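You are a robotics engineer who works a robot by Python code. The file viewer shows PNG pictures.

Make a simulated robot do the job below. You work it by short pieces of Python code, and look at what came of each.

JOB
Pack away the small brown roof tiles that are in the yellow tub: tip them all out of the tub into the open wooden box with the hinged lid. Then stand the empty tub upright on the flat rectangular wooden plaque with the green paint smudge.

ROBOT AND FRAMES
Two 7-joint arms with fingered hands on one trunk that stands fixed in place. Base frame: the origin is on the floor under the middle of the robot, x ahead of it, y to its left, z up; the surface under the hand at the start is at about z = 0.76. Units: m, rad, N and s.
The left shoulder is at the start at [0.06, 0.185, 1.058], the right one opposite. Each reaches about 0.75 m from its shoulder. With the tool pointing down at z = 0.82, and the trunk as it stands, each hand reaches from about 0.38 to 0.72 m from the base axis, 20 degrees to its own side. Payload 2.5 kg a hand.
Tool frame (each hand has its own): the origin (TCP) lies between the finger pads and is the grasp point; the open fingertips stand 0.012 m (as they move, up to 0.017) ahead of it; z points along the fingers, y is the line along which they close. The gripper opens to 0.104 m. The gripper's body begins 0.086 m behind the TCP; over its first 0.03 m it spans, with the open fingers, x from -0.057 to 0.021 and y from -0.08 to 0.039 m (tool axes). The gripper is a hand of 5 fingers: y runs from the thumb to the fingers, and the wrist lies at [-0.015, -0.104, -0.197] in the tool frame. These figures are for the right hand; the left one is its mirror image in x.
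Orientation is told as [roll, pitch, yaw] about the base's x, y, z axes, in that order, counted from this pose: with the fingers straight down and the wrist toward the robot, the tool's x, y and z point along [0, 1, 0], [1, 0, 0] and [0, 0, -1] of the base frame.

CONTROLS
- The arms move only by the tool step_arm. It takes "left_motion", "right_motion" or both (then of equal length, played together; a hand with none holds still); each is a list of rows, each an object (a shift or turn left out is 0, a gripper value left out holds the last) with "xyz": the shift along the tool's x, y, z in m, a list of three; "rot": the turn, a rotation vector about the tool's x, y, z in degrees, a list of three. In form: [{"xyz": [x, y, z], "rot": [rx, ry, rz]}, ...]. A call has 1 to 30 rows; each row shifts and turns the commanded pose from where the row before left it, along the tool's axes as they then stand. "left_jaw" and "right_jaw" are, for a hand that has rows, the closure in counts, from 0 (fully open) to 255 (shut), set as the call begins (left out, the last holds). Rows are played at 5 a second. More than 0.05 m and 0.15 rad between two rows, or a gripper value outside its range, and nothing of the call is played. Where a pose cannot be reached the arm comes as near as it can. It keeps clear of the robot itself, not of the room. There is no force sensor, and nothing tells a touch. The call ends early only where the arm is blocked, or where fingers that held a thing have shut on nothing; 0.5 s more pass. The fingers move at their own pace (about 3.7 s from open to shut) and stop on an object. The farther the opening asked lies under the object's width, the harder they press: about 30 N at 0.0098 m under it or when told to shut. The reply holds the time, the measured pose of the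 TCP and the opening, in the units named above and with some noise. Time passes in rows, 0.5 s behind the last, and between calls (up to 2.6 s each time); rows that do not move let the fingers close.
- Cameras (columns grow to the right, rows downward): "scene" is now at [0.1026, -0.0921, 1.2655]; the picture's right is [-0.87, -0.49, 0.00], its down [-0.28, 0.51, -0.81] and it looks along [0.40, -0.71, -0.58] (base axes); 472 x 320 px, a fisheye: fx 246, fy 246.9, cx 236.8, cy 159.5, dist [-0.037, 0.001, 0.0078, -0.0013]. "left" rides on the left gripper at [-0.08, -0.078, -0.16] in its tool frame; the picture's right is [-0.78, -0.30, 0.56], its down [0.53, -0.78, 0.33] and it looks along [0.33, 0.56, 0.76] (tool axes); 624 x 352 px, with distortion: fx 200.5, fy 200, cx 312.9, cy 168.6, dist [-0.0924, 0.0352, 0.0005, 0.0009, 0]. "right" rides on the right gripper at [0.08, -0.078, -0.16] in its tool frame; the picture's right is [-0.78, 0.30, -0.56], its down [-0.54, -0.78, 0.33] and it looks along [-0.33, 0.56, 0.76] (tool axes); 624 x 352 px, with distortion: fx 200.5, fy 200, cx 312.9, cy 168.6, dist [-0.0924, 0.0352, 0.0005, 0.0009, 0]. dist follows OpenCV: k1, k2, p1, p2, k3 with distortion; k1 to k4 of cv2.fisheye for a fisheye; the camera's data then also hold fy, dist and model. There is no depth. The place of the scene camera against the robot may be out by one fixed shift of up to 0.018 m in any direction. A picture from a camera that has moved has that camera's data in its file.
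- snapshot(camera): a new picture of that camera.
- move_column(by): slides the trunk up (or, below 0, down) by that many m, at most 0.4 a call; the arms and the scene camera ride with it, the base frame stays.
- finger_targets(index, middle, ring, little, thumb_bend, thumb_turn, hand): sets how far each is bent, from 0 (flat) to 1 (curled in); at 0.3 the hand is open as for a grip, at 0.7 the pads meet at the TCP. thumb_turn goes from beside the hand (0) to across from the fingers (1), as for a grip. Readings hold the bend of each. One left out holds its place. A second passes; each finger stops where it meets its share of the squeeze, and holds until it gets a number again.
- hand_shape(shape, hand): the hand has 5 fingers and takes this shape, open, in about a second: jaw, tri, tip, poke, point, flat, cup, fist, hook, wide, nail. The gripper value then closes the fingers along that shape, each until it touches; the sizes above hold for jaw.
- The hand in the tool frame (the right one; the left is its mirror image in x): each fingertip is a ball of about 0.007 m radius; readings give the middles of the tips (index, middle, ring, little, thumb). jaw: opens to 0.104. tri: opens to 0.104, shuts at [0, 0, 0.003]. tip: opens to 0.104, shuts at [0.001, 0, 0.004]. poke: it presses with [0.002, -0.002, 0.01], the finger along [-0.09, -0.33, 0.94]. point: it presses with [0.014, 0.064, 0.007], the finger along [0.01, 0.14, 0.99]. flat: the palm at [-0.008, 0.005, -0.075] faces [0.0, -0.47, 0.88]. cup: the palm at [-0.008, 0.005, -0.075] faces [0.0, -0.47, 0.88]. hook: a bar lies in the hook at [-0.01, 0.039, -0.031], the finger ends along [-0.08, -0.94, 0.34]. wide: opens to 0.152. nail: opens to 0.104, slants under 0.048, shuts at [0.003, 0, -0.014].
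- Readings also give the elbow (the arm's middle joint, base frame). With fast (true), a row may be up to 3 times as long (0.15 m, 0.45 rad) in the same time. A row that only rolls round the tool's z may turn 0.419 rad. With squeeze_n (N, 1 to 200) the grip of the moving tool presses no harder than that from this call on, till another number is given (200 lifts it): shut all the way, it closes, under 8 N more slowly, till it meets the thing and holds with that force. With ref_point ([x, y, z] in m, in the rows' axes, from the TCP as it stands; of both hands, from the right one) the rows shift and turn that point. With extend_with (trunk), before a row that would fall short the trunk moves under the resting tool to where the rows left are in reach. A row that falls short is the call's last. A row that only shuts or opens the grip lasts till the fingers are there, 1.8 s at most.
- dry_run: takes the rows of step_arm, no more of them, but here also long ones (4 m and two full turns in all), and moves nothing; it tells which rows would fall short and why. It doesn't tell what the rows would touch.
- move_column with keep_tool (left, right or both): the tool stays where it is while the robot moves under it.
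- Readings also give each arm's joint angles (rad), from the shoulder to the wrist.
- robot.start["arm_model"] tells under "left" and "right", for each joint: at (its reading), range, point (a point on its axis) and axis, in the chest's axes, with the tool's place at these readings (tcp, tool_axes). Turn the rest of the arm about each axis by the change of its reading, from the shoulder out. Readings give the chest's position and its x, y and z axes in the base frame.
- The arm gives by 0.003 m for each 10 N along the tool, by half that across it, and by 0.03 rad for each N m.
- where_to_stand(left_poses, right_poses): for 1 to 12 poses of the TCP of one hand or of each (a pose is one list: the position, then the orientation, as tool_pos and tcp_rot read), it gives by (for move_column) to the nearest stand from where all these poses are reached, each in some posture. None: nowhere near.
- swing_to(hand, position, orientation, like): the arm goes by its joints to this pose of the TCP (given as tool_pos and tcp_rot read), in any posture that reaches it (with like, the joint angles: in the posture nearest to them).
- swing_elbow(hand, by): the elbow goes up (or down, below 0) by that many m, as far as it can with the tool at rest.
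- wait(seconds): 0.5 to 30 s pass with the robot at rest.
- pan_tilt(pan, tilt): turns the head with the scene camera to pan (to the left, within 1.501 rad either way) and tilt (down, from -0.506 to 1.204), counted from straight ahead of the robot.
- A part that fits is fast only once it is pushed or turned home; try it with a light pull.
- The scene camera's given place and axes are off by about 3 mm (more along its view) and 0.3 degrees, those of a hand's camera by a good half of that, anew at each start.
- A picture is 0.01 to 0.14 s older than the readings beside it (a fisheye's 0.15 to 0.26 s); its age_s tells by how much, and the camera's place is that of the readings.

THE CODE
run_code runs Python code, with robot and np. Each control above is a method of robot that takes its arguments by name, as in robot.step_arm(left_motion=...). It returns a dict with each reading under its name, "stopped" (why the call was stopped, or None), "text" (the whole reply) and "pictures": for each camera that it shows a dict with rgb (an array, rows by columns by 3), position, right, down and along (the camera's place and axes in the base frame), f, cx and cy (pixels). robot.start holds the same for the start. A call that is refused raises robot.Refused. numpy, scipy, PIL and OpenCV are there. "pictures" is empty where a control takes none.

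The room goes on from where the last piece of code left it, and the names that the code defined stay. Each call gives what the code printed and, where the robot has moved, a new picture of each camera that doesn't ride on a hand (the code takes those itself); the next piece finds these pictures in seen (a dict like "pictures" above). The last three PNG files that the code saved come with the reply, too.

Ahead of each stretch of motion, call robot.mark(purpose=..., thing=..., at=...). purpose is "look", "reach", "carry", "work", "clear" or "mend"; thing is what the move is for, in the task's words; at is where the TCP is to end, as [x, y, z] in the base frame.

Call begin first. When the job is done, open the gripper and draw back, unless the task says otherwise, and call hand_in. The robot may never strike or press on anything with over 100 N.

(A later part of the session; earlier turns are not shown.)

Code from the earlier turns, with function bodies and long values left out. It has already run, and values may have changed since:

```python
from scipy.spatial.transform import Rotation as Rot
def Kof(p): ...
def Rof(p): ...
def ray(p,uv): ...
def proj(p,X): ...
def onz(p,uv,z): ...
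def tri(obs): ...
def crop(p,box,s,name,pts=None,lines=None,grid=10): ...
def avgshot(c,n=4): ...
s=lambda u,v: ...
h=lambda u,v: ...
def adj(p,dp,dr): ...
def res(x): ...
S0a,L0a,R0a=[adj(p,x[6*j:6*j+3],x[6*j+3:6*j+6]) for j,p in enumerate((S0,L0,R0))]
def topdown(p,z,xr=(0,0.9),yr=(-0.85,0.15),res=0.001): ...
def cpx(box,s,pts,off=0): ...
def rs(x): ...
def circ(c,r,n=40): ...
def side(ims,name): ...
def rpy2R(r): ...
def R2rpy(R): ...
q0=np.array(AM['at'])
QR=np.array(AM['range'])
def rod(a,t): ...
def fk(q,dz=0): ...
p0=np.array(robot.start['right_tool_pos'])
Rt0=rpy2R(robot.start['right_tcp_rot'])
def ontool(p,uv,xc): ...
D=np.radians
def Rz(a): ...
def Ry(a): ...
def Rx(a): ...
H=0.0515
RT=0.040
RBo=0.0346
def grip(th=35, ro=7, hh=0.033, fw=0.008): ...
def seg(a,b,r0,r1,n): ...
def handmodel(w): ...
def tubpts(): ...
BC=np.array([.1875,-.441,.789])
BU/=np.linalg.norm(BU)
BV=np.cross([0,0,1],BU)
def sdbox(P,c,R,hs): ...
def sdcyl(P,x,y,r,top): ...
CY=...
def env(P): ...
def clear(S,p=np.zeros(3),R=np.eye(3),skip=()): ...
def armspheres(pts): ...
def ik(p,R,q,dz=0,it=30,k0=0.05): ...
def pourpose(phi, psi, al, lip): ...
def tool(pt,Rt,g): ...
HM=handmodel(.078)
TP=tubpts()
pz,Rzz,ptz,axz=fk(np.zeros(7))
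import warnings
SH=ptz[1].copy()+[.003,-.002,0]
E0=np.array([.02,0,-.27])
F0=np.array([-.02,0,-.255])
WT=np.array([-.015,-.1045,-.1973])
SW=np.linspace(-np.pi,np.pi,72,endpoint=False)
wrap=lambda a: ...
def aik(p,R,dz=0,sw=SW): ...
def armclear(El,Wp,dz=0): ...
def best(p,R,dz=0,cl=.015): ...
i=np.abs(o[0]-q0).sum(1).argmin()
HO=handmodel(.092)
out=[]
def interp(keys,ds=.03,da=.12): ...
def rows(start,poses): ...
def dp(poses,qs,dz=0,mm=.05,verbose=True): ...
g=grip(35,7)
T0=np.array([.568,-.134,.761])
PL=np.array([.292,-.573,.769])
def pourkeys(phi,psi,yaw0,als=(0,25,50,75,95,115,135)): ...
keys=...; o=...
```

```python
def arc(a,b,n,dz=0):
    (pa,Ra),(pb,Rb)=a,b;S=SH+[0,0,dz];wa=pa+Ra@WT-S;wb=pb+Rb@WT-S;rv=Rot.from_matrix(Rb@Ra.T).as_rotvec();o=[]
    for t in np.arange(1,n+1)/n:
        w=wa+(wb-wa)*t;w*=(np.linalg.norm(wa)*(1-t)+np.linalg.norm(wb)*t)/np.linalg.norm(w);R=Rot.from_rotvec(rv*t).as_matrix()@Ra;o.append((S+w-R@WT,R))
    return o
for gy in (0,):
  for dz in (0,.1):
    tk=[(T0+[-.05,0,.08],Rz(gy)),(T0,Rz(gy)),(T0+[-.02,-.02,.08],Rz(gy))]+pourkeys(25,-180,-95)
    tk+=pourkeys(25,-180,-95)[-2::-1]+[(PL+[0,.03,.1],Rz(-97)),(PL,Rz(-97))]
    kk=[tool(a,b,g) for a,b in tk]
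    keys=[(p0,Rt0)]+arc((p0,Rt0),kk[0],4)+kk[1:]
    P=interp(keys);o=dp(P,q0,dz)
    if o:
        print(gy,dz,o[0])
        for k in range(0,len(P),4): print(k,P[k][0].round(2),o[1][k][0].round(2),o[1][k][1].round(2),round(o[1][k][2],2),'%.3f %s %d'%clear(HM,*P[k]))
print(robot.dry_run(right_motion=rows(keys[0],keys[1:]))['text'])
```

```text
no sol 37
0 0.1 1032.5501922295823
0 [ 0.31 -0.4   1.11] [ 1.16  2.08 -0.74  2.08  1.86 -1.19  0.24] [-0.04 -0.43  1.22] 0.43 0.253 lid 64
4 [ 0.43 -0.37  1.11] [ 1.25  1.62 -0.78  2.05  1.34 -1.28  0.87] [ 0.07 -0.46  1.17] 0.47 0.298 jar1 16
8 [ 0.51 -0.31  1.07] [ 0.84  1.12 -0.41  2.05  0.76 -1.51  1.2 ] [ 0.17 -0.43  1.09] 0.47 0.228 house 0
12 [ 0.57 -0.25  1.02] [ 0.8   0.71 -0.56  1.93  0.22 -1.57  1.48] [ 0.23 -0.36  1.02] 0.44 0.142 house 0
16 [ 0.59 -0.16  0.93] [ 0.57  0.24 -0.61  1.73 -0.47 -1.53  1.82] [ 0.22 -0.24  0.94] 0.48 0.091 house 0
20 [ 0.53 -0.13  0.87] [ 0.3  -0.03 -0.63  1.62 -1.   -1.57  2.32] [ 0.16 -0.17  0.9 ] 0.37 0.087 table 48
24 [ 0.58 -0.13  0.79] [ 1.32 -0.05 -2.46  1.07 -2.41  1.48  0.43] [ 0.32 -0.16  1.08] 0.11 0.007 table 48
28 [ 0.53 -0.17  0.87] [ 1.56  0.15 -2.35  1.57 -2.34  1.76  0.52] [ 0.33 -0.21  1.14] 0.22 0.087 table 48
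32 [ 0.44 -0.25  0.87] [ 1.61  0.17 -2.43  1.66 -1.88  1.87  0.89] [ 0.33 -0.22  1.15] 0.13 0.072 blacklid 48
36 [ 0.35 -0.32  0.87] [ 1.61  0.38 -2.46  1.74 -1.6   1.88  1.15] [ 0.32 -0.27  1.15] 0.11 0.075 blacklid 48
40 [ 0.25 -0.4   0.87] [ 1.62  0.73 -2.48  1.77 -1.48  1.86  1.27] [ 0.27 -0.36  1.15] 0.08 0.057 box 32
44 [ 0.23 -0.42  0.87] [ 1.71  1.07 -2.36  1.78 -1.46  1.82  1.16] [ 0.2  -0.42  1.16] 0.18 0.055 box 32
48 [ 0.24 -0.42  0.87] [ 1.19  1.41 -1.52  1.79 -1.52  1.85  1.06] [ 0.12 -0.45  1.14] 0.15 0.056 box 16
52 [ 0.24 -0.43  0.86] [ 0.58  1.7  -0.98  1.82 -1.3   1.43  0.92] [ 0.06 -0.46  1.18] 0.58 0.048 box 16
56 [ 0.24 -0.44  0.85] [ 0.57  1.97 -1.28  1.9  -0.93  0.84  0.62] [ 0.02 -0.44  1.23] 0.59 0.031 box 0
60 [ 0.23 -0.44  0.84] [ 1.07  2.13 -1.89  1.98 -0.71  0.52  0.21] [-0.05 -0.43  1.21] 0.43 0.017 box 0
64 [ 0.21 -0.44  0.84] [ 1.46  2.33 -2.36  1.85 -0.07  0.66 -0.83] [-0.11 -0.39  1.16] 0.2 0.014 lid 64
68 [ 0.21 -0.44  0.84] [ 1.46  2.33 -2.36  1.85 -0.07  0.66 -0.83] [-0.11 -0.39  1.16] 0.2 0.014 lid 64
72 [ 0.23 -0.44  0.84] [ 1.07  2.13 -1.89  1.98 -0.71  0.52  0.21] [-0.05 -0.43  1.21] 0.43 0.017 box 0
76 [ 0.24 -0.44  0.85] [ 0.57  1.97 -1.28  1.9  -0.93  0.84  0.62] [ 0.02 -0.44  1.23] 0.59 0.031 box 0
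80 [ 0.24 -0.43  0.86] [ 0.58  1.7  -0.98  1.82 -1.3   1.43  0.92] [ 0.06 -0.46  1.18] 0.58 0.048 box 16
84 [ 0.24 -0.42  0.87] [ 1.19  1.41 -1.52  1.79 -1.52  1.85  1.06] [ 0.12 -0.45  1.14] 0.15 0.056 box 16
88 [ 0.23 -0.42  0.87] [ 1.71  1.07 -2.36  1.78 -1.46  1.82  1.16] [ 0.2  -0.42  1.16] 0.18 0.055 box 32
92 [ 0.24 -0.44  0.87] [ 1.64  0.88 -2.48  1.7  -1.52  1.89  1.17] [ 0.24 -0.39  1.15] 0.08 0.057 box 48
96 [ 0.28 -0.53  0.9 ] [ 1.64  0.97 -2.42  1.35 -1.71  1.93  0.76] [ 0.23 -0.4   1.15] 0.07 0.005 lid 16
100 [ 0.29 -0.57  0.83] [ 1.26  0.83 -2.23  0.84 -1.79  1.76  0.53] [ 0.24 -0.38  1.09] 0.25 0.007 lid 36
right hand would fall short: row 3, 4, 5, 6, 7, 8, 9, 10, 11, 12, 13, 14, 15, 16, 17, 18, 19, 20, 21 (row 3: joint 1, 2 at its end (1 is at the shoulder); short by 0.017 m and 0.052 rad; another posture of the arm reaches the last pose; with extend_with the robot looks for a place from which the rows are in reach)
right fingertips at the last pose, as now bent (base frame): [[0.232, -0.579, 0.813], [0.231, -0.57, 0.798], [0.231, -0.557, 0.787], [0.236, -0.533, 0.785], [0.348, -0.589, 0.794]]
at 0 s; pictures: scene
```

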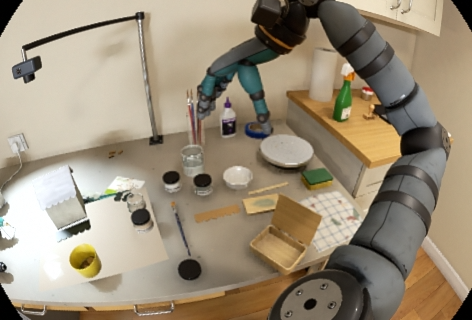

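```python
def follow(P,q,dz=0,k0=0):
    o=[]
    for p,R in P:
        q,e=ik(p,R,q,dz,k0=k0);o.append((q,e))
    return o
def swivel(q,dz=0):
    pts=fk(q,dz)[2];n=pts[5]-pts[1];n/=np.linalg.norm(n);u=np.array([0,0,-1.])+n*n[2];u/=np.linalg.norm(u);v=np.cross(u,n);e=pts[3]-pts[1];return np.degrees(np.arctan2(e@v,e@u))
keys=[(p0,Rt0)]+arc((p0,Rt0),kk[0],4)
P=interp(keys,.02,.06)
for k,(q,e) in enumerate(follow(P,q0)):
    if k%3==0: print(k,q.round(2),round(e,4),round(swivel(q)),fk(q)[2][3].round(2))
P=interp(keys,.04,.12);print(len(P))
print(robot.dry_run(right_motion=rows(keys[0],P))['text'])
for dz in (0,.1,.2):
    print('dz',dz,' '.join('%5d'%Y for Y in range(-200,61,20)))
    for al in (0,30,50,70,90,110,135):
        r=[]
        for Y in range(-200,61,20):
            lip=BC+[.022,0,.015+max(0,H*np.cos(D(al)))+.03*max(0,1-al/90)]
            r.append(best(*tool(*pourpose(25,Y-25,al,lip),g),dz)[0])
        print('%6d'%al,' '.join('%5.2f'%v for v in r))
```

```text
0 [ 0.84  1.99 -0.13  1.78  1.97 -1.54  0.19] 0.0 72 [-0.01 -0.43  1.14]
3 [ 0.6   1.99  0.01  1.8   1.9  -1.36  0.41] 0.0 81 [ 0.01 -0.43  1.16]
6 [ 0.33  2.06  0.13  1.79  1.85 -1.15  0.65] 0.0 94 [ 0.04 -0.42  1.19]
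9 [ 0.13  2.16  0.19  1.83  1.75 -0.95  0.95] 0.0 108 [ 0.06 -0.41  1.21]
12 [-0.07  2.3   0.23  1.86  1.6  -0.78  1.34] 0.0 122 [ 0.09 -0.38  1.24]
15 [-0.28  2.46  0.29  1.84  1.41 -0.7   1.77] 0.0 134 [ 0.14 -0.35  1.26]
18 [-0.48  2.55  0.41  1.83  1.18 -0.8   2.19] 0.0002 138 [ 0.18 -0.33  1.25]
21 [-0.74  2.55  0.66  1.88  0.95 -1.1   2.54] 0.0002 131 [ 0.23 -0.33  1.22]
24 [-1.13  2.55  1.03  1.84  0.74 -1.46  2.69] 0.0102 116 [ 0.27 -0.32  1.15]
27 [-1.13  2.55  1.    1.87  0.73 -1.62  2.98] 0.0873 117 [ 0.27 -0.32  1.15]
30 [-1.13  2.55  1.11  1.94  0.7  -1.88  2.98] 0.1439 113 [ 0.27 -0.32  1.15]
33 [-1.13  2.55  1.18  1.98  0.7  -1.99  2.98] 0.1828 111 [ 0.27 -0.32  1.15]
17
right hand would fall short: row 13, 14, 15, 16, 17 (row 13: joint 1, 2 at its end (1 is at the shoulder); short by 0.017 m and 0.052 rad; another posture of the arm reaches the last pose; with extend_with the robot looks for a place from which the rows are in reach)
right fingertips at the last pose, as now bent (base frame): [[0.53, -0.19, 0.885], [0.521, -0.193, 0.871], [0.508, -0.194, 0.859], [0.484, -0.192, 0.857], [0.526, -0.074, 0.866]]
dz 0  -200  -180  -160  -140  -120  -100   -80   -60   -40   -20     0    20    40    60
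     0 -9.00 -9.00 -0.09  0.23  0.23  0.15  0.14 -0.03 -0.27 -0.32 -0.14  0.16  0.48  0.47
    30  0.36  0.34  0.37  0.44  0.36  0.36  0.20 -0.05 -0.25 -0.32 -0.21  0.01  0.27  0.52
    50  0.60  0.55  0.56  0.51  0.49  0.45  0.29  0.13  0.01 -0.05 -0.03  0.06  0.20  0.36
    70  0.53  0.57  0.59  0.59  0.57  0.53  0.48  0.42  0.36  0.30  0.25  0.23  0.23  0.25
    90  0.18  0.28  0.41  0.53  0.63  0.63  0.61  0.64  0.57  0.50  0.50  0.49  0.37  0.25
   110 -0.06  0.13  0.35  0.50  0.48  0.52  0.46  0.40  0.39  0.45  0.44  0.39  0.40  0.38
   135 -0.05  0.19  0.49  0.52  0.47  0.15 -0.13 -0.37 -9.00 -0.14  0.19  0.36  0.25  0.24
dz 0.1  -200  -180  -160  -140  -120  -100   -80   -60   -40   -20     0    20    40    60
     0 -9.00 -9.00 -9.00  0.22  0.25  0.10  0.08  0.18  0.08  0.05  0.17  0.41  0.52  0.52
    30  0.33  0.33  0.42  0.43  0.29  0.29  0.30  0.07 -0.10 -0.15 -0.06  0.13  0.37  0.62
    50  0.77  0.76  0.73  0.70  0.66  0.50  0.34  0.19  0.08  0.02  0.04  0.12  0.26  0.41
    70  0.58  0.60  0.64  0.64  0.62  0.58  0.53  0.47  0.41  0.35  0.31  0.29  0.28  0.31
    90  0.29  0.39  0.49  0.54  0.60  0.68  0.74  0.73  0.72  0.69  0.67  0.59  0.47  0.36
   110  0.15  0.31  0.52  0.58  0.66  0.74  0.57  0.32  0.38  0.48  0.51  0.37  0.26  0.28
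   135  0.29  0.46  0.55  0.49  0.28  0.10 -9.00 -9.00 -9.00 -9.00 -9.00  0.37  0.29  0.28
dz 0.2  -200  -180  -160  -140  -120  -100   -80   -60   -40   -20     0    20    40    60
     0 -9.00 -9.00 -9.00 -9.00  0.36  0.24  0.19  0.32  0.44  0.32  0.37  0.48  0.57  0.58
    30  0.46  0.45  0.47  0.47  0.48  0.43  0.40  0.35  0.22  0.18  0.25  0.40  0.61  0.78
    50  0.63  0.86  0.75  0.72  0.69  0.67  0.54  0.41  0.31  0.26  0.28  0.35  0.47  0.61
    70  0.77  0.81  0.83  0.83  0.81  0.78  0.73  0.67  0.61  0.56  0.52  0.50  0.49  0.51
    90  0.55  0.64  0.76  0.85  0.90  0.91  0.94  0.82  0.73  0.72  0.67  0.68  0.71  0.62
   110  0.40  0.63  0.82  0.90  0.48  0.75  0.56  0.43  0.40  0.44  0.59  0.46  0.50  0.45
   135  0.57  0.64  0.63  0.60 -9.00 -9.00 -9.00 -9.00 -9.00 -9.00 -9.00 -9.00  0.41  0.34
at 0 s; pictures: scene
```

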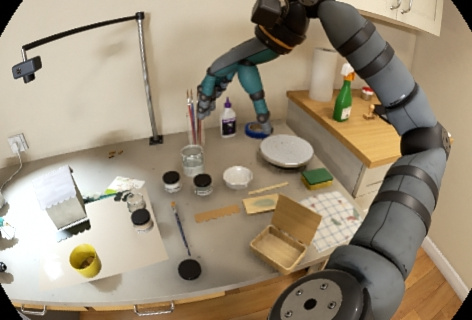

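```python
import time,os
from scipy.sparse import lil_matrix
print(os.cpu_count())
def vrot(ax,a):
    c,s_=np.cos(a),np.sin(a);R=np.zeros((len(a),3,3));i,j,k=ax,(ax+1)%3,(ax+2)%3
    R[:,i,i]=1;R[:,j,j]=c;R[:,k,k]=c;R[:,j,k]=-s_;R[:,k,j]=s_;return R
def vfk(Q,dz):
    Rs=vrot(1,-Q[:,0])@vrot(0,-Q[:,1])@vrot(2,-Q[:,2]);El=Rs@E0+SH+[0,0,dz];R4=Rs@vrot(1,-Q[:,3]);Wp=El+R4@F0
    R=R4@vrot(2,-Q[:,4])@vrot(1,-Q[:,5])@vrot(2,-Q[:,6])@Rzz;return Wp-R@WT,R,El,Wp
def tubof(p,R,g): Rt=R@g[1].T;return p-Rt@g[0],Rt
def pourstate(pt,Rt):
    u=Rt[:,:,2];al=np.arccos(np.clip(u[:,2],-1,1));psi=np.arctan2(u[:,1],u[:,0]);d=-Rt[:,2,:2];d=d/(np.linalg.norm(d,axis=1)[:,None]+1e-9)
    phi=-np.arctan2(d[:,1],d[:,0]);lip=pt+np.einsum('nij,nj->ni',Rt,np.c_[d*RT,np.full(len(d),H)]);return al,psi,phi,lip
HS=HM[[0,4,9,16,20,25,32,36,48,52,57,60,63,64,67,69,72,74,76,77]]
TS=np.r_[circ([0,0,0],RBo,9)[:-1],circ([0,0,H],RT,13)[:-1]]
def envmin(P,keys=None):
    sh=P.shape[:-1];e=env(P.reshape(-1,3));return np.min([v for k,v in e.items() if keys is None or k in keys],0).reshape(sh)
NC,ALS,NR=6,np.array([45,60,75,90,105,120,135]),8
iP=np.arange(len(ALS))+2+NC;N=2+NC+len(ALS)+NR+2;iC=np.arange(2,2+NC);iR=np.arange(NR)+iP[-1]+1
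def mkres(g,dz,psi0,phir):
    want=np.full(N,.03);want[0]=.0;want[iP]=.014;want[-2:]=.014;want[iR[0]]=.02
    def f(x):
        Q=x.reshape(N,7);p,R,El,Wp=vfk(Q,dz);pt,Rt=tubof(p,R,g);al,psi,phi,lip=pourstate(pt,Rt);r=np.zeros((N,7+3+7+6+len(HS)+len(TS)+3))
        r[:,:7]=np.diff(np.r_[[q0],Q],axis=0);r[0,:7]*=.25
        r[1:,7:10]=np.diff(p,axis=0)*4
        r[:,10:17]=2*np.maximum(0,.4-np.minimum(Q-QR[:,0],QR[:,1]-Q))
        t=r[:,17:23]
        for i,P in ((0,T0),(1,T0+[-.005,-.005,.05]),(N-2,PL+[0,0,.06]),(N-1,PL)): t[i,:3]=(pt[i]-P)*100;t[i,3:]=(Rt[i,:,2]-[0,0,1])*20
        t[iC,0]=np.maximum(0,al[iC]-D(np.linspace(3,32,NC)))*10;t[iC,1]=np.maximum(0,.83-pt[iC,2])*50
        L=BC-Rz(psi0)@[.025,0,0]+np.c_[0*ALS,0*ALS,.015+np.maximum(0,H*np.cos(D(ALS)))+.03*np.maximum(0,1-ALS/90)]
        w=np.where(ALS>=90,1,np.where(ALS>=75,.3,.08))
        t[iP,:3]=(lip[iP]-L)*100*w[:,None];t[iP,3]=(al[iP]-D(ALS))*10
        t[iP,4]=np.maximum(0,np.abs(wrap(psi[iP]-D(psi0)))-D(20))*5*(ALS>=90)
        t[iP,5]=(np.maximum(0,phi[iP]-D(phir[1]))+np.maximum(0,D(phir[0])-phi[iP]))*5*(ALS>=90)
        P=np.einsum('nij,kj->nki',R,HS[:,:3])+p[:,None];r[:,23:23+len(HS)]=60*np.maximum(0,want[:,None]-envmin(P)+HS[:,3])
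        P=np.einsum('nij,kj->nki',Rt,TS)+pt[:,None];r[1:-1,23+len(HS):-3]=40*np.maximum(0,want[:,None]-envmin(P))[1:-1]
        r[:,-3]=30*np.maximum(0,.1-envmin(El));r[:,-2]=30*np.maximum(0,.08-sdbox(El,np.array([0.0,0,.6+dz]),np.eye(3),np.array([.10,.10,.55])));r[:,-1]=30*np.maximum(0,.08-sdbox(Wp,np.array([0.0,0,.6+dz]),np.eye(3),np.array([.10,.10,.55])))
        return r.ravel()
    return f
M=7+3+7+6+len(HS)+len(TS)+3
def solve(f,x,it=60):
    lam=1.;r=f(x)
    for _ in range(it):
        Hs=np.zeros((N*7,N*7));gr=np.zeros(N*7);Jd=np.zeros((N,M,7));Jo=np.zeros((N,M,7));rr=r.reshape(N,M)
        for par in (0,1):
            for j in range(7):
                d=np.zeros((N,7));d[par::2,j]=1e-5;dr=(f(x+d.ravel())-r).reshape(N,M)/1e-5
                Jd[par::2,:,j]=dr[par::2];Jo[1-par::2,:,j]=dr[1-par::2]
        for i in range(N):
            J=np.c_[Jo[i],Jd[i]] if i else Jd[i];sl=slice(max(0,7*i-7),7*i+7);Hs[sl,sl]+=J.T@J;gr[sl]+=J.T@rr[i]
        for k in range(8):
            dx=-np.linalg.solve(Hs+lam*np.eye(N*7),gr);rn=f(x+dx)
            if rn@rn<r@r: break
            lam*=5
        else: break
        imp=r@r-rn@rn;x=x+dx;r=rn;lam/=4
        if imp<1e-4:break
    return x,r@r
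def cands(p,R,dz):
    o=aik(p,R,dz);res=[]
    if o is None: return res
    Q,El,m,Wp=o;m=np.where(np.tile(armclear(El[:72],Wp,dz),4)>.02,m,-5)
    for b in range(4):
        i=b*72+m[b*72:b*72+72].argmax()
        if m[i]>0: res.append(Q[i])
    return res
dz=.13;t0=time.time();RES=[]
cg=cands(*tool(T0,Rz(20),g),dz);cp=cands(*tool(*pourpose(25,180,110,BC+[.025,0,.015]),g),dz)
cl=cands(*tool(PL,Rz(40),g),dz)+cands(*tool(PL,Rz(-90),g),dz)
for c in (cg,cp,cl): print(np.array(c).round(2))
f=mkres(g,dz,172,(-25,40))
for a in cg:
    for b in cp:
        c=min(cl,key=lambda c:np.linalg.norm(c-b))
        x=np.array([np.interp(np.arange(N),[1,iP[3],iP[-1],N-2],[a[j],b[j],b[j],c[j]]) for j in range(7)]).T.ravel()
        if time.time()-t0>100: break
        x,cst=solve(f,x,40);RES.append((cst,x));print(round(cst,2),x.reshape(N,7)[[0,iP[4],-1]].round(1).tolist(),round(time.time()-t0))
```

```text
2
[[ 0.3   0.1  -0.61  1.24 -0.93 -0.97  2.54]
 [ 0.36  0.18 -0.76  1.24  2.31  1.05 -0.53]]
[[ 2.36  1.16  2.09  1.87 -1.77 -1.1   1.46]
 [-0.67  0.27  1.12  1.87 -1.65  1.48  0.24]
 [-0.05  1.9  -1.52  1.87 -2.03 -0.83  1.57]
 [-0.05  1.9  -1.52  1.87  1.11  0.83 -1.57]]
[[-0.27  0.66  0.93  0.78  1.95 -1.03 -0.66]
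 [-0.36  1.25 -0.76  0.78  0.98  0.96  1.73]
 [ 2.78  1.89  2.38  0.78 -2.16 -0.96 -1.41]
 [ 2.78  1.89  2.38  0.78  0.98  0.96  1.73]
 [ 1.07  0.73 -2.2   0.68  1.3  -1.6  -2.65]
 [ 0.7   0.16  1.11  0.68  1.35  1.42 -0.18]]
5.91 [[0.2, 0.1, -0.5, 1.3, -0.9, -0.8, 2.4], [1.9, 0.9, 2.3, 1.8, -1.7, -1.3, 1.5], [2.7, 1.8, 2.3, 1.1, -1.7, -0.9, -1.7]] 0
6.27 [[0.2, 0.2, -0.4, 1.3, -0.7, -0.5, 2.2], [-0.8, 0.5, 1.0, 1.7, -1.5, 1.5, 0.3], [0.8, 0.2, 1.3, 0.6, 1.2, 1.4, -0.1]] 1
7.39 [[0.5, 0.6, -0.9, 1.2, 0.3, 0.0, 1.7], [-0.1, 2.0, -1.4, 2.2, -1.2, -0.7, 1.0], [-0.2, 1.3, -1.0, 0.7, 1.0, 1.0, 1.8]] 2
11.69 [[0.6, 0.6, -1.1, 1.2, 1.6, 0.1, 0.4], [-0.5, 1.9, -1.1, 1.7, 0.9, 1.0, -1.3], [1.0, 0.9, -2.0, 0.9, 1.0, -1.6, -2.6]] 2
9.44 [[0.2, 0.1, -0.3, 1.3, 2.3, 0.6, -0.9], [2.1, 1.0, 2.2, 2.0, -1.4, -1.1, 1.2], [2.7, 1.8, 2.3, 1.1, -1.7, -0.9, -1.7]] 3
6.63 [[0.2, 0.1, -0.4, 1.3, 2.2, 0.8, -0.8], [-0.8, 0.8, 0.8, 1.3, -1.0, 1.6, 0.1], [0.8, 0.1, 1.5, 0.7, 0.9, 1.3, -0.1]] 4
7.45 [[0.4, 0.4, -0.9, 1.4, 2.5, 0.7, -0.5], [-0.2, 2.0, -1.3, 2.2, -1.0, -0.7, 0.9], [-0.2, 1.2, -0.9, 0.6, 0.9, 1.0, 1.8]] 4
10.03 [[0.4, 0.4, -0.8, 1.3, 2.5, 0.8, -0.6], [-0.1, 2.0, -1.4, 2.0, 1.3, 0.7, -1.6], [1.1, 0.9, -2.1, 0.9, 1.1, -1.6, -2.6]] 5
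at 0 s; pictures: none, as the robot has not moved
```

```python
def show(x,g,dz):
    Q=x.reshape(-1,7);p,R,El,Wp=vfk(Q,dz);pt,Rt=tubof(p,R,g);al,psi,phi,lip=pourstate(pt,Rt)
    for i in range(len(Q)): print(i,Q[i].round(2),'tub',pt[i].round(2),'al%d psi%d phi%d'%tuple(np.degrees([al[i],psi[i],phi[i]])),'E',El[i].round(2),'W',Wp[i].round(2),'%.3f %s %d'%clear(HM,p[i],R[i]))
rng=np.random.default_rng(0);ALL=[];t0=time.time()
for dz in (.08,.14):
  for psi0,phir in ((172,(-25,40)),(10,(-70,40)),(35,(-70,40)),(140,(-70,40))):
    f=mkres(g,dz,psi0,phir);res_=[]
    cg=cands(*tool(T0,Rz(20),g),dz);cl=cands(*tool(PL,Rz(40),g),dz)+cands(*tool(PL,Rz(-90),g),dz)
    cp=cands(*tool(*pourpose(20 if psi0>150 else -40,psi0,105,BC-Rz(psi0)@[.025,0,-.015]),g),dz)
    for a in cg:
      for b in cp:
        for c in sorted(cl,key=lambda c:np.linalg.norm(c-b))[:1]:
            x=np.array([np.interp(np.arange(N),[1,iP[3],iP[-1],N-2],[a[j],b[j],b[j],c[j]]) for j in range(7)]).T.ravel()
            x,cst=solve(f,x,60);res_.append((cst,x,dz,psi0))
    res_.sort(key=lambda t:t[0])
    for cst,x,_,_ in res_[:3]: print(len(ALL),dz,psi0,round(cst,2),x.reshape(N,7)[[0,iP[4],-1]].round(1).tolist());ALL.append((cst,x,dz,psi0))
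b=min(ALL,key=lambda t:t[0]);show(b[1],g,b[2]);print(time.time()-t0)
```

```text
0 0.08 172 4.79 [[0.6, 0.7, -1.0, 1.3, 1.2, -0.1, 0.8], [-0.5, 2.0, -1.2, 1.5, 0.7, 1.3, -1.0], [-0.1, 1.6, -1.4, 1.3, 1.7, 1.0, 1.4]]
1 0.08 172 5.84 [[0.2, 0.1, -0.5, 1.5, 2.3, 1.0, -0.9], [1.9, 0.8, 2.1, 1.8, 1.4, 1.6, -1.5], [0.8, 0.1, 1.2, 0.9, 1.2, 1.4, -0.3]]
2 0.08 172 6.6 [[0.2, 0.0, 0.0, 1.5, 0.5, -0.6, 0.6], [2.1, 0.9, 2.1, 1.7, 1.1, 1.4, -1.4], [0.8, 0.1, 1.2, 0.9, 1.2, 1.4, -0.3]]
3 0.08 10 6.1 [[0.3, 0.3, -0.2, 1.4, 1.0, -0.5, 0.3], [-0.4, -0.0, 0.2, 2.0, 1.6, 1.6, -2.4], [0.5, 0.1, 0.8, 1.1, 1.7, 1.5, -0.5]]
4 0.08 10 8.43 [[0.3, 0.3, -0.6, 1.5, -0.7, -0.9, 2.3], [-0.4, -0.0, 0.2, 2.0, -1.5, -1.6, 0.7], [-0.3, 1.5, -1.1, 1.0, -1.9, -1.1, -1.5]]
5 0.08 10 8.77 [[0.2, 0.1, -0.4, 1.5, 2.4, 0.8, -1.0], [-0.4, -0.0, 0.2, 2.0, 1.6, 1.6, -2.4], [0.5, 0.1, 0.8, 1.1, 1.7, 1.5, -0.5]]
6 0.08 35 6.45 [[0.2, 0.1, -0.4, 1.5, 2.4, 0.8, -1.0], [-0.7, 0.1, 0.2, 2.1, 1.6, 1.4, -2.0], [0.5, 0.1, 0.7, 1.1, 1.7, 1.5, -0.5]]
7 0.08 35 7.24 [[0.2, 0.1, -0.3, 1.6, -0.5, -0.6, 1.8], [-0.7, 0.3, 0.1, 2.1, -1.5, -1.6, 1.1], [-0.4, 1.5, -1.0, 1.0, -1.9, -1.1, -1.5]]
8 0.08 35 8.61 [[0.3, 0.3, -0.1, 1.4, 1.0, -0.6, 0.3], [-0.7, 0.0, 0.2, 2.1, 1.5, 1.3, -2.0], [0.5, 0.1, 0.8, 1.1, 1.7, 1.5, -0.5]]
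9 0.08 140 9.17 [[0.4, -0.0, 0.4, 1.2, 0.9, -1.1, -0.3], [2.2, 0.8, 2.1, 2.3, 2.0, 1.2, -1.8], [0.8, 0.1, 1.3, 0.9, 1.1, 1.4, -0.3]]
10 0.08 140 10.32 [[0.4, 0.6, -0.6, 1.4, 0.6, -0.3, 1.2], [-0.6, 0.2, 1.0, 1.3, -0.5, 1.5, 0.4], [1.0, 0.3, 1.7, 0.5, 0.7, 1.5, -0.0]]
11 0.08 140 10.5 [[0.3, 0.0, -0.5, 1.4, 2.2, 1.1, -0.8], [1.9, 0.6, 2.1, 2.3, 2.1, 1.5, -1.6], [0.8, 0.1, 1.3, 0.9, 1.2, 1.4, -0.3]]
12 0.14 172 4.5 [[0.5, 0.6, -0.9, 1.1, 1.2, 0.0, 0.7], [-0.7, 1.8, -0.8, 1.3, 0.6, 1.3, -0.9], [-0.2, 1.3, -1.1, 1.0, 1.5, 0.9, 1.5]]
13 0.14 172 5.55 [[0.2, 0.1, -0.1, 1.3, -0.2, -0.3, 1.4], [-0.8, 0.5, 1.0, 1.7, -1.4, 1.5, 0.3], [1.0, 0.2, 2.1, 0.7, 0.3, 1.1, 0.1]]
14 0.14 172 6.31 [[0.4, 0.5, -0.9, 1.3, 2.5, 0.6, -0.5], [-0.2, 1.9, -1.3, 2.2, -1.1, -0.7, 0.9], [0.1, 1.2, -1.5, 0.5, -1.9, -1.2, -1.3]]
15 0.14 10 6.18 [[0.2, 0.1, -0.4, 1.3, 2.2, 0.6, -0.8], [-0.4, -0.0, 0.2, 1.8, 1.6, 1.6, -2.2], [0.7, 0.0, 1.3, 0.9, 1.2, 1.2, -0.3]]
16 0.14 10 7.7 [[0.2, 0.2, -0.4, 1.3, -0.8, -0.5, 2.2], [-0.4, 0.0, 0.2, 1.8, -1.5, -1.6, 1.0], [-0.2, 1.3, -1.1, 0.9, -1.7, -1.0, -1.6]]
17 0.14 10 7.71 [[0.2, 0.2, -0.2, 1.2, 0.6, -0.2, 0.7], [-0.4, -0.0, 0.2, 1.8, 1.6, 1.6, -2.2], [0.7, 0.0, 1.3, 0.8, 1.2, 1.2, -0.3]]
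18 0.14 35 6.28 [[0.2, 0.1, -0.4, 1.3, 2.2, 0.6, -0.8], [-0.6, 0.0, 0.2, 1.8, 1.4, 1.3, -1.8], [0.6, 0.1, 1.1, 0.9, 1.4, 1.3, -0.3]]
19 0.14 35 7.3 [[0.3, 0.3, -0.3, 1.2, 1.2, -0.3, 0.2], [-0.6, -0.0, 0.2, 1.8, 1.4, 1.3, -1.8], [0.6, 0.1, 1.0, 0.9, 1.5, 1.3, -0.3]]
20 0.14 35 12.49 [[0.2, 0.1, -0.3, 1.3, 2.3, 0.5, -0.9], [-0.6, 0.3, -0.0, 1.8, -1.4, -1.6, 1.2], [-0.3, 1.3, -1.0, 0.9, -1.8, -0.9, -1.6]]
21 0.14 140 10.56 [[0.2, 0.3, -0.3, 1.2, 0.2, -0.2, 1.2], [-0.7, 0.3, 0.8, 1.1, -0.4, 1.4, 0.2], [0.9, 0.3, 1.8, 0.4, 0.6, 1.3, 0.1]]
22 0.14 140 11.1 [[0.2, -0.0, 0.1, 1.2, 0.8, -0.4, 0.1], [2.2, 1.0, 2.3, 2.1, 2.0, 1.1, -1.8], [0.9, 0.2, 1.9, 0.5, 0.5, 1.3, 0.1]]
23 0.14 140 11.63 [[0.2, 0.1, -0.4, 1.3, 2.2, 0.7, -0.8], [-0.8, 0.7, 0.0, 1.0, 0.5, 1.6, -0.3], [0.7, 0.2, 1.1, 0.5, 1.3, 1.5, -0.1]]
0 [ 0.5   0.57 -0.92  1.13  1.24  0.02  0.65] tub [ 0.57 -0.13  0.76] al0 psi24 phi44 E [ 0.19 -0.32  1.  ] W [ 0.4  -0.24  0.88] 0.007 table 48
1 [ 0.55  0.72 -0.94  1.32  1.24 -0.08  0.73] tub [ 0.56 -0.14  0.81] al0 psi-147 phi-140 E [ 0.18 -0.35  1.02] W [ 0.4  -0.26  0.93] 0.057 table 48
2 [ 0.45  0.91 -0.93  1.47  1.24  0.03  0.8 ] tub [ 0.54 -0.19  0.83] al3 psi-170 phi-118 E [ 0.15 -0.39  1.04] W [ 0.37 -0.3   0.94] 0.057 jar1 58
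3 [ 0.31  1.06 -0.93  1.55  1.19  0.24  0.82] tub [ 0.5  -0.23  0.83] al8 psi163 phi-93 E [ 0.12 -0.42  1.06] W [ 0.32 -0.34  0.93] 0.042 jar1 49
4 [ 0.17  1.22 -0.93  1.6   1.14  0.44  0.82] tub [ 0.46 -0.28  0.83] al14 psi149 phi-78 E [ 0.09 -0.44  1.09] W [ 0.28 -0.38  0.93] 0.042 jar1 48
5 [ 0.03  1.38 -0.94  1.61  1.08  0.63  0.82] tub [ 0.42 -0.32  0.83] al20 psi138 phi-64 E [ 0.08 -0.45  1.13] W [ 0.23 -0.42  0.93] 0.056 blacklid 64
6 [-0.13  1.54 -0.96  1.6   1.02  0.81  0.8 ] tub [ 0.37 -0.37  0.83] al26 psi129 phi-50 E [ 0.07 -0.46  1.17] W [ 0.19 -0.46  0.94] 0.036 lid 76
7 [-0.29  1.69 -0.99  1.55  0.97  0.96  0.76] tub [ 0.31 -0.41  0.83] al32 psi122 phi-34 E [ 0.08 -0.46  1.21] W [ 0.15 -0.51  0.97] 0.030 lid 74
8 [-0.46  1.83 -1.01  1.44  0.85  1.09  0.61] tub [ 0.26 -0.47  0.84] al45 psi123 phi-17 E [ 0.1  -0.45  1.24] W [ 0.13 -0.56  1.01] 0.031 lid 64
9 [-0.56  1.88 -0.92  1.42  0.71  1.14  0.28] tub [ 0.27 -0.47  0.85] al60 psi142 phi-12 E [ 0.11 -0.45  1.25] W [ 0.14 -0.56  1.02] 0.014 lid 64
10 [-0.65  1.9  -0.82  1.41  0.56  1.15 -0.11] tub [ 0.27 -0.45  0.85] al75 psi165 phi-6 E [ 0.12 -0.45  1.25] W [ 0.16 -0.56  1.02] 0.012 lid 64
11 [-0.71  1.84 -0.78  1.38  0.5   1.16 -0.54] tub [ 0.26 -0.44  0.84] al90 psi-178 phi0 E [ 0.11 -0.45  1.23] W [ 0.15 -0.56  1.01] 0.012 lid 64
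12 [-0.74  1.76 -0.84  1.32  0.61  1.29 -0.91] tub [ 0.25 -0.44  0.86] al104 psi-172 phi2 E [ 0.1  -0.46  1.21] W [ 0.11 -0.57  0.99] 0.013 lid 14
13 [-0.76  1.65 -0.88  1.29  0.73  1.4  -1.24] tub [ 0.24 -0.44  0.87] al119 psi-170 phi7 E [ 0.08 -0.46  1.19] W [ 0.06 -0.56  0.96] -0.002 lid 14
14 [-0.74  1.31 -0.85  1.19  0.92  1.62 -1.3 ] tub [ 0.22 -0.45  0.87] al134 psi156 phi-11 E [ 0.02 -0.44  1.13] W [-0.   -0.51  0.88] 0.009 lid 64
15 [-0.68  1.58 -0.87  1.21  0.87  1.62 -1.  ] tub [ 0.27 -0.46  0.91] al125 psi166 phi-13 E [ 0.06 -0.46  1.18] W [ 0.07 -0.57  0.95] 0.014 lid 15
16 [-0.61  1.68 -0.89  1.17  0.9   1.57 -0.7 ] tub [ 0.31 -0.49  0.93] al116 psi162 phi-15 E [ 0.08 -0.46  1.2 ] W [ 0.1  -0.59  0.99] 0.029 lid 68
17 [-0.56  1.7  -0.93  1.16  0.97  1.5  -0.39] tub [ 0.32 -0.52  0.92] al102 psi150 phi-21 E [ 0.08 -0.46  1.21] W [ 0.11 -0.6   1.  ] 0.030 lid 77
18 [-0.51  1.69 -0.95  1.15  1.06  1.42 -0.07] tub [ 0.32 -0.55  0.9 ] al88 psi138 phi-27 E [ 0.08 -0.46  1.21] W [ 0.11 -0.6   1.  ] 0.030 lid 77
19 [-0.47  1.67 -0.98  1.15  1.15  1.34  0.24] tub [ 0.32 -0.56  0.89] al73 psi126 phi-33 E [ 0.08 -0.46  1.2 ] W [ 0.11 -0.6   0.99] 0.030 lid 67
20 [-0.42  1.65 -1.01  1.14  1.24  1.26  0.56] tub [ 0.31 -0.58  0.88] al57 psi116 phi-38 E [ 0.07 -0.46  1.2 ] W [ 0.11 -0.6   0.99] 0.030 lid 67
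21 [-0.38  1.62 -1.04  1.14  1.32  1.18  0.88] tub [ 0.31 -0.58  0.86] al39 psi106 phi-43 E [ 0.07 -0.46  1.19] W [ 0.11 -0.59  0.98] 0.030 lid 67
22 [-0.35  1.59 -1.07  1.14  1.41  1.1   1.19] tub [ 0.3  -0.58  0.85] al20 psi98 phi-49 E [ 0.07 -0.46  1.18] W [ 0.1  -0.59  0.96] 0.030 lid 67
23 [-0.32  1.56 -1.12  1.15  1.49  1.04  1.52] tub [ 0.29 -0.57  0.83] al0 psi118 phi-82 E [ 0.06 -0.46  1.17] W [ 0.09 -0.58  0.95] 0.025 lid 67
24 [-0.24  1.34 -1.09  1.    1.49  0.94  1.45] tub [ 0.29 -0.57  0.77] al0 psi-17 phi47 E [ 0.05 -0.45  1.12] W [ 0.09 -0.55  0.89] 0.014 lid 76
41.088120222091675
at 0 s; pictures: none, as the robot has not moved
```

```python
for n,a,b,wa,wb in [('th tip',(267.5,129),(284,268),11,15),('th ip',(261.5,117),(296,258),12,26),('th mcp',(256,94),(324,245),14,30),('thenar',(249,79),(350,223),22,56),('th base',(245,62),(380,208),18,46),
  ('ix dip',(202,109),(322,153),8,11),('ix pip',(204,96),(335,150),10,16),('ix mcp',(213,70),(365,143),11,20)]:
    X,e=tri([(S0a,a),(R0a,b)]);print(n,(X-p0)@Rt0,e,'r',round(wa/2/246*np.linalg.norm(X-S0a['position']),4),round(wb/2/200*((X-R0a['position'])@R0a['along']),4))
print('pole top',tri([(S0a,s(420,47)),(R0a,h(1030,90))]))
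print('pole bot',onz(S0a,s(468,422),.76))
for z in (1.2,1.25,1.3): print('rig end',onz(S0a,s(72,146),z))
for z in (.85,.9,.95): print('counter',onz(S0a,[s(1110,485),s(862,275),s(1360,415)],z).round(2).tolist())
print('table right edge',onz(S0a,[s(862,365),s(1090,660)],.76))
print(ray(S0a,s(72,146)),ray(S0a,s(88,245)),ray(S0a,s(1318,105)),S0a['position'])
print(onz(R0a,h(980,3),1.16),onz(S0a,s(72,146),1.16))
```

```text
th tip [ 0.0012 -0.0582  0.0014] [array([ 0.3, -0. ]), array([-0. , -0.6])] r 0.0082 0.006
th ip [ 0.0042 -0.0498 -0.0175] [array([ 0.9, -0. ]), array([-0.1, -1.9])] r 0.0088 0.0097
th mcp [ 0.0068 -0.0415 -0.0524] [array([1.3, 0.1]), array([-0.2, -2.9])] r 0.0099 0.0095
thenar [ 0.0064 -0.0294 -0.0724] [array([0.8, 0.1]), array([ 0., -2.])] r 0.0155 0.0166
th base [ 0.01   -0.0255 -0.097 ] [array([1.3, 0.4]), array([ 0.2, -3.7])] r 0.0124 0.0116
ix dip [ 0.0109  0.0545 -0.0115] [array([-0.2, -0.1]), array([-0.1,  0.3])] r 0.0066 0.0058
ix pip [ 0.0099  0.0483 -0.0344] [array([0.4, 0.3]), array([ 0.3, -0.8])] r 0.008 0.0076
ix mcp [ 0.0143  0.0258 -0.0808] [array([0.3, 0.3]), array([ 0.4, -0.9])] r 0.0081 0.007
pole top (array([ 0.8308, -0.6915,  1.2889]), [array([ 0. , -0.5]), array([-1.1,  0.5])])
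pole bot [ 0.842  -0.6943  0.76  ]
rig end [-8.0315  1.6789  1.2   ]
rig end [-2.9246  0.5619  1.25  ]
rig end [ 2.1823 -0.5551  1.3   ]
counter [[0.01, -0.83, 0.85], [0.47, -1.3, 0.85], [-0.49, -1.34, 0.85]]
counter [[0.02, -0.75, 0.9], [0.43, -1.16, 0.9], [-0.42, -1.2, 0.9]]
counter [[0.03, -0.66, 0.95], [0.39, -1.02, 0.95], [-0.35, -1.06, 0.95]]
table right edge [[ 0.4091 -1.1296  0.76  ]
 [-0.0123 -0.6511  0.76  ]]
[ 0.9769 -0.2137  0.0096] [ 0.9717 -0.2051 -0.117 ] [-0.2841 -0.958   0.0391] [ 0.1106 -0.102   1.2797]
[-3.0555  0.9297  1.16  ] [-12.117    2.5725   1.16  ]
at 0 s; pictures: none, as the robot has not moved
```

```python
def handmodel(w):
    e=(0.104-w)/2;S=[]
    for tip,pip,mcp in [((.006,.059,.003),(.009,.052,-.032),(.014,.028,-.079)),((-.011,.059,.004),(-.009,.065,-.03),(-.008,.032,-.074)),((-.028,.06,0),(-.028,.057,-.035),(-.028,.03,-.075)),((-.043,.057,-.018),(-.045,.045,-.048),(-.047,.024,-.08))]:
        tip=np.array(tip)-[0,e,0];pip=np.array(pip)-[0,e*.3,0]
        S+=seg(tip,pip,.0075,.009,5)+seg(pip,mcp,.009,.011,5)+seg(mcp,(mcp[0]*.7-.004,-.045,-.112),.012,.018,6)
    S+=seg((0,-.06+e,.002),(.004,-.04+e*.3,-.052),.008,.012,6)+seg((.004,-.04+e*.3,-.052),(.007,-.023,-.095),.014,.017,4)
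    S+=seg((-.015,-.063,-.14),(-.015,-.1045,-.197),.042,.045,3)+[np.array([.085,-.086,-.171,.032])]
    return np.array(S)
HM=handmodel(.088);HS=HM
CY['counter']=(.0,-.95,.24,.92)
g=grip(33,10,.032,.007);g=(g[0]+[0,.005,0],g[1])
NC,ALS,NR=6,np.array([45,60,75,90,105,120,132,144]),8
iP=np.arange(len(ALS))+2+NC;N=2+NC+len(ALS)+NR+2;iC=np.arange(2,2+NC);iR=np.arange(NR)+iP[-1]+1
M=7+3+7+6+len(HS)+len(TS)+3
LIP=BC+BU*.022+BV*.005
def mkres(g,dz,psir,phir):
    want=np.full(N,.035);want[0]=.0;want[iP]=.02;want[-2:]=.025;want[iR[0]]=.025
    def f(x):
        Q=x.reshape(N,7);p,R,El,Wp=vfk(Q,dz);pt,Rt=tubof(p,R,g);al,psi,phi,lip=pourstate(pt,Rt);r=np.zeros((N,M))
        r[1:,:7]=np.diff(Q,axis=0);r[0,0]=3*max(0,.3-Q[0,5])
        r[1:,7:10]=np.diff(p,axis=0)*4
        r[:,10:17]=2*np.maximum(0,.45-np.minimum(Q-QR[:,0],QR[:,1]-Q))
        t=r[:,17:23]
        for i,P in ((0,T0),(1,T0+[-.005,-.005,.05]),(N-2,PL+[0,0,.06]),(N-1,PL)): t[i,:3]=(pt[i]-P)*100;t[i,3:]=(Rt[i,:,2]-[0,0,1])*20
        t[iC,0]=np.maximum(0,al[iC]-D([1,2,4,8,16,28]))*10;t[iC,1]=np.maximum(0,.83-pt[iC,2])*50
        L=LIP+np.c_[0*ALS,0*ALS,.013+np.maximum(0,H*np.cos(D(ALS)))+.03*np.maximum(0,1-ALS/90)]
        w=np.where(ALS>=90,2,np.where(ALS>=75,.5,.1))
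        t[iP,:3]=(lip[iP]-L)*100*w[:,None];t[iP,3]=(al[iP]-D(ALS))*10
        t[iP,4]=np.maximum(0,np.abs(wrap(psi[iP]-D(np.mean(psir))))-D(psir[1]-psir[0])/2)*5*(ALS>=90)
        t[iP,5]=(np.maximum(0,phi[iP]-D(phir[1]))+np.maximum(0,D(phir[0])-phi[iP]))*5*(ALS>=90)
        P=np.einsum('nij,kj->nki',R,HS[:,:3])+p[:,None];r[:,23:23+len(HS)]=30*np.maximum(0,want[:,None]-envmin(P)+HS[:,3])
        P=np.einsum('nij,kj->nki',Rt,TS)+pt[:,None];r[1:-1,23+len(HS):-3]=40*np.maximum(0,want[:,None]-.007-envmin(P))[1:-1]
        r[:,-3]=30*np.maximum(0,.1-envmin(El))
        return r.ravel()
    return f
def jpath(Q,dz,sub=4):
    t=np.arange(0,(len(Q)-1)*sub+1)/sub;QQ=np.array([np.interp(t,np.arange(len(Q)),Q[:,j]) for j in range(7)]).T;p,R,_,_=vfk(QQ,dz);return list(zip(p,R))
X12=ALL[12][1].reshape(-1,7);X12=np.insert(X12,14,X12[14],0)
SOL={}
for dz in (0,.06,.12):
    x,c=solve(mkres(g,dz,(165,188),(15,28)),X12.ravel(),80);SOL[dz]=x;print('dz',dz,c)
    Q=x.reshape(-1,7);fo=follow(jpath(Q,dz),Q[0],dz)
    print(' min margin plan %.2f follow %.2f maxerr %.4f'%(np.minimum(Q-QR[:,0],QR[:,1]-Q).min(),min(np.minimum(q-QR[:,0],QR[:,1]-q).min() for q,e in fo),max(e for q,e in fo)))
show(SOL[0],g,0);show(SOL[.12],g,.12)
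```

```text
dz 0 14.913421540467588
 min margin plan 0.24 follow 0.02 maxerr 0.0168
dz 0.06 7.2690803798072015
 min margin plan 0.34 follow 0.02 maxerr 0.0082
dz 0.12 6.84696614769847
 min margin plan 0.36 follow 0.02 maxerr 0.0651
0 [ 1.24  0.91 -1.8   1.37  0.58  0.26  1.84] tub [ 0.57 -0.13  0.76] al0 psi18 phi68 E [ 0.23 -0.39  1.  ] W [ 0.44 -0.29  0.87] 0.008 table 48
1 [ 1.32  1.02 -1.75  1.59  0.6   0.08  1.87] tub [ 0.56 -0.14  0.81] al0 psi-135 phi-141 E [ 0.21 -0.41  1.02] W [ 0.42 -0.29  0.92] 0.058 table 48
2 [ 1.24  1.23 -1.66  1.72  0.64  0.14  1.91] tub [ 0.53 -0.18  0.83] al7 psi-76 phi155 E [ 0.17 -0.43  1.02] W [ 0.38 -0.33  0.92] 0.046 jar1 58
3 [ 1.09  1.4  -1.57  1.77  0.58  0.33  1.82] tub [ 0.49 -0.22  0.83] al7 psi-128 phi-149 E [ 0.12 -0.45  1.03] W [ 0.34 -0.38  0.91] 0.043 jar1 52
4 [ 0.92  1.56 -1.49  1.81  0.56  0.5   1.78] tub [ 0.45 -0.26  0.83] al7 psi-140 phi-136 E [ 0.08 -0.46  1.05] W [ 0.29 -0.42  0.91] 0.042 jar1 48
5 [ 0.76  1.73 -1.42  1.82  0.52  0.67  1.69] tub [ 0.4  -0.3   0.83] al9 psi171 phi-85 E [ 0.05 -0.46  1.08] W [ 0.25 -0.45  0.92] 0.037 lid 76
6 [ 0.6   1.91 -1.34  1.79  0.47  0.87  1.59] tub [ 0.36 -0.34  0.85] al16 psi144 phi-52 E [ 0.03 -0.45  1.12] W [ 0.21 -0.5   0.95] 0.029 lid 76
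7 [ 0.44  2.05 -1.31  1.68  0.39  1.08  1.41] tub [ 0.31 -0.4   0.85] al28 psi129 phi-29 E [ 0.02 -0.44  1.16] W [ 0.18 -0.54  0.98] 0.034 lid 74
8 [ 0.28  2.13 -1.29  1.53  0.27  1.23  1.11] tub [ 0.26 -0.47  0.84] al45 psi129 phi-11 E [ 0.03 -0.43  1.18] W [ 0.15 -0.58  1.02] 0.019 lid 64
9 [ 0.16  2.14 -1.13  1.55  0.12  1.29  0.73] tub [ 0.27 -0.45  0.85] al60 psi153 phi-8 E [ 0.05 -0.42  1.19] W [ 0.19 -0.57  1.03] 0.016 lid 64
10 [ 0.05  2.21 -1.    1.62 -0.08  1.25  0.25] tub [ 0.27 -0.44  0.85] al75 psi-179 phi5 E [ 0.07 -0.41  1.21] W [ 0.21 -0.55  1.04] 0.016 lid 64
11 [ 0.1   2.29 -1.19  1.79  0.06  1.04 -0.25] tub [ 0.26 -0.43  0.84] al90 psi-170 phi13 E [ 0.05 -0.4   1.22] W [ 0.17 -0.53  1.03] 0.017 lid 64
12 [ 0.15  2.33 -1.43  1.87  0.37  1.01 -0.77] tub [ 0.25 -0.43  0.85] al104 psi-170 phi18 E [ 0.04 -0.4   1.23] W [ 0.11 -0.53  1.02] 0.014 lid 64
13 [ 0.22  2.32 -1.69  1.99  0.72  1.   -1.35] tub [ 0.23 -0.44  0.86] al119 psi-171 phi27 E [ 0.02 -0.4   1.22] W [ 0.05 -0.5   0.99] 0.012 lid 64
14 [ 0.28  2.22 -1.93  2.08  1.06  1.17 -1.7 ] tub [ 0.22 -0.44  0.87] al131 psi174 phi25 E [ 0.02 -0.41  1.2 ] W [ 0.   -0.46  0.95] 0.006 lid 64
15 [ 0.36  2.03 -2.12  2.02  1.16  1.44 -1.87] tub [ 0.21 -0.44  0.87] al143 psi164 phi17 E [ 0.02 -0.44  1.15] W [-0.02 -0.44  0.9 ] 0.005 lid 64
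16 [ 0.21  2.08 -2.14  1.79  1.1   1.56 -1.38] tub [ 0.16 -0.5   0.86] al127 psi151 phi5 E [ 0.03 -0.43  1.17] W [-0.06 -0.5   0.94] 0.022 lid 68
17 [ 0.18  2.22 -1.99  1.77  1.1   1.61 -1.1 ] tub [ 0.19 -0.53  0.93] al128 psi145 phi-2 E [ 0.03 -0.41  1.2 ] W [-0.04 -0.53  0.98] 0.031 lid 0
18 [ 0.12  2.21 -1.8   1.68  1.09  1.52 -0.8 ] tub [ 0.23 -0.54  0.92] al119 psi142 phi-8 E [ 0.04 -0.42  1.2 ] W [ 0.01 -0.56  0.99] 0.029 lid 0
19 [ 0.15  2.12 -1.68  1.57  1.18  1.45 -0.42] tub [ 0.27 -0.57  0.9 ] al108 psi128 phi-21 E [ 0.04 -0.43  1.18] W [ 0.04 -0.58  0.97] 0.033 lid 71
20 [ 0.11  2.11 -1.63  1.52  1.2   1.41  0.  ] tub [ 0.27 -0.59  0.89] al89 psi119 phi-28 E [ 0.05 -0.43  1.18] W [ 0.05 -0.59  0.98] 0.035 lid 77
21 [ 0.09  2.05 -1.57  1.45  1.26  1.35  0.41] tub [ 0.28 -0.6   0.87] al69 psi111 phi-35 E [ 0.05 -0.44  1.17] W [ 0.07 -0.6   0.97] 0.033 lid 70
22 [ 0.05  2.02 -1.54  1.39  1.29  1.3   0.84] tub [ 0.28 -0.6   0.85] al48 psi103 phi-38 E [ 0.06 -0.44  1.16] W [ 0.07 -0.61  0.96] 0.034 lid 68
23 [ 0.02  1.96 -1.49  1.32  1.34  1.22  1.24] tub [ 0.29 -0.6   0.83] al27 psi95 phi-41 E [ 0.06 -0.44  1.14] W [ 0.09 -0.61  0.95] 0.034 lid 66
24 [-0.02  1.93 -1.47  1.34  1.35  1.22  1.7 ] tub [ 0.29 -0.57  0.83] al0 psi-16 phi61 E [ 0.07 -0.45  1.14] W [ 0.09 -0.61  0.94] 0.017 lid 66
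25 [-0.01  1.77 -1.47  1.27  1.41  1.19  1.6 ] tub [ 0.29 -0.57  0.77] al0 psi19 phi23 E [ 0.06 -0.46  1.09] W [ 0.09 -0.6   0.88] 0.017 table 48
0 [ 0.74  0.7  -1.41  1.15  1.29  0.27  0.91] tub [ 0.57 -0.13  0.76] al0 psi-152 phi-135 E [ 0.21 -0.35  1.02] W [ 0.4  -0.26  0.87] 0.008 table 48
1 [ 0.78  0.83 -1.34  1.35  1.27  0.14  0.92] tub [ 0.56 -0.14  0.81] al0 psi-142 phi-142 E [ 0.2  -0.37  1.04] W [ 0.4  -0.27  0.92] 0.058 table 48
2 [ 0.68  1.04 -1.28  1.53  1.25  0.19  0.95] tub [ 0.53 -0.19  0.83] al1 psi-152 phi-133 E [ 0.16 -0.41  1.06] W [ 0.36 -0.32  0.93] 0.054 jar1 58
3 [ 0.52  1.21 -1.22  1.63  1.24  0.32  0.98] tub [ 0.49 -0.23  0.83] al2 psi-158 phi-130 E [ 0.12 -0.43  1.08] W [ 0.31 -0.35  0.93] 0.037 jar1 48
4 [ 0.34  1.37 -1.18  1.69  1.21  0.5   0.98] tub [ 0.44 -0.28  0.83] al4 psi166 phi-96 E [ 0.09 -0.45  1.11] W [ 0.26 -0.39  0.93] 0.045 jar1 48
5 [ 0.15  1.52 -1.15  1.72  1.17  0.68  0.97] tub [ 0.39 -0.32  0.83] al8 psi131 phi-60 E [ 0.08 -0.46  1.15] W [ 0.21 -0.43  0.93] 0.060 lid 76
6 [-0.04  1.67 -1.13  1.71  1.11  0.84  0.92] tub [ 0.34 -0.37  0.83] al16 psi111 phi-36 E [ 0.07 -0.46  1.19] W [ 0.17 -0.47  0.95] 0.037 lid 76
7 [-0.24  1.83 -1.12  1.66  1.02  0.98  0.83] tub [ 0.29 -0.41  0.83] al28 psi105 phi-20 E [ 0.08 -0.45  1.23] W [ 0.14 -0.51  0.98] 0.035 lid 74
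8 [-0.45  1.98 -1.11  1.55  0.9   1.07  0.64] tub [ 0.24 -0.48  0.84] al45 psi110 phi-4 E [ 0.11 -0.44  1.26] W [ 0.13 -0.56  1.03] 0.020 lid 64
9 [-0.6   2.1  -0.94  1.59  0.72  1.06  0.26] tub [ 0.26 -0.45  0.85] al60 psi140 phi-1 E [ 0.14 -0.43  1.27] W [ 0.17 -0.55  1.05] 0.017 lid 64
10 [-0.73  2.21 -0.8   1.61  0.5   0.96 -0.29] tub [ 0.27 -0.44  0.85] al75 psi177 phi10 E [ 0.17 -0.41  1.28] W [ 0.21 -0.53  1.05] 0.015 lid 64
11 [-0.72  2.14 -0.9   1.67  0.69  0.93 -0.84] tub [ 0.26 -0.43  0.84] al90 psi-171 phi14 E [ 0.16 -0.42  1.27] W [ 0.17 -0.53  1.04] 0.017 lid 64
12 [-0.69  2.06 -1.06  1.74  0.99  1.03 -1.35] tub [ 0.25 -0.43  0.85] al104 psi-171 phi20 E [ 0.14 -0.43  1.26] W [ 0.11 -0.52  1.02] 0.014 lid 64
13 [-0.68  1.92 -1.17  1.78  1.24  1.19 -1.8 ] tub [ 0.24 -0.44  0.86] al119 psi-171 phi28 E [ 0.11 -0.45  1.23] W [ 0.05 -0.49  0.99] 0.012 lid 64
14 [-0.65  1.71 -1.22  1.85  1.49  1.4  -1.99] tub [ 0.22 -0.44  0.87] al131 psi168 phi25 E [ 0.08 -0.46  1.19] W [ 0.   -0.44  0.95] 0.007 lid 64
15 [-0.63  1.52 -1.22  1.71  1.45  1.56 -2.06] tub [ 0.21 -0.44  0.87] al143 psi163 phi22 E [ 0.05 -0.46  1.15] W [-0.02 -0.43  0.9 ] 0.007 lid 64
16 [-0.58  1.78 -1.22  1.67  1.33  1.57 -1.7 ] tub [ 0.26 -0.46  0.93] al141 psi166 phi11 E [ 0.09 -0.46  1.21] W [ 0.03 -0.5   0.96] 0.024 lid 15
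17 [-0.55  1.86 -1.2   1.52  1.29  1.54 -1.3 ] tub [ 0.29 -0.51  0.94] al133 psi160 phi2 E [ 0.1  -0.45  1.22] W [ 0.07 -0.55  0.99] 0.035 lid 77
18 [-0.52  1.86 -1.19  1.42  1.28  1.49 -0.88] tub [ 0.3  -0.54  0.93] al118 psi146 phi-9 E [ 0.1  -0.45  1.23] W [ 0.08 -0.57  1.  ] 0.035 lid 77
19 [-0.49  1.84 -1.18  1.34  1.28  1.44 -0.46] tub [ 0.3  -0.56  0.91] al102 psi134 phi-17 E [ 0.1  -0.45  1.22] W [ 0.08 -0.59  1.  ] 0.035 lid 77
20 [-0.46  1.79 -1.15  1.27  1.3   1.38 -0.04] tub [ 0.3  -0.58  0.89] al85 psi122 phi-25 E [ 0.09 -0.45  1.21] W [ 0.09 -0.6   1.  ] 0.036 lid 77
21 [-0.42  1.74 -1.14  1.19  1.32  1.32  0.36] tub [ 0.3  -0.59  0.88] al67 psi111 phi-31 E [ 0.08 -0.46  1.2 ] W [ 0.09 -0.6   0.99] 0.036 lid 68
22 [-0.38  1.68 -1.12  1.13  1.35  1.25  0.77] tub [ 0.3  -0.6   0.86] al47 psi102 phi-36 E [ 0.08 -0.46  1.19] W [ 0.1  -0.61  0.98] 0.035 lid 67
23 [-0.35  1.62 -1.12  1.07  1.38  1.18  1.17] tub [ 0.3  -0.6   0.85] al26 psi93 phi-41 E [ 0.07 -0.46  1.17] W [ 0.09 -0.61  0.96] 0.034 lid 66
24 [-0.33  1.55 -1.13  1.07  1.39  1.15  1.58] tub [ 0.29 -0.57  0.83] al0 psi-12 phi53 E [ 0.06 -0.46  1.15] W [ 0.09 -0.59  0.94] 0.017 lid 67
25 [-0.26  1.35 -1.1   0.96  1.42  1.06  1.5 ] tub [ 0.29 -0.57  0.77] al0 psi73 phi-38 E [ 0.05 -0.45  1.1 ] W [ 0.08 -0.57  0.88] 0.018 table 48
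at 0 s; pictures: none, as the robot has not moved
```

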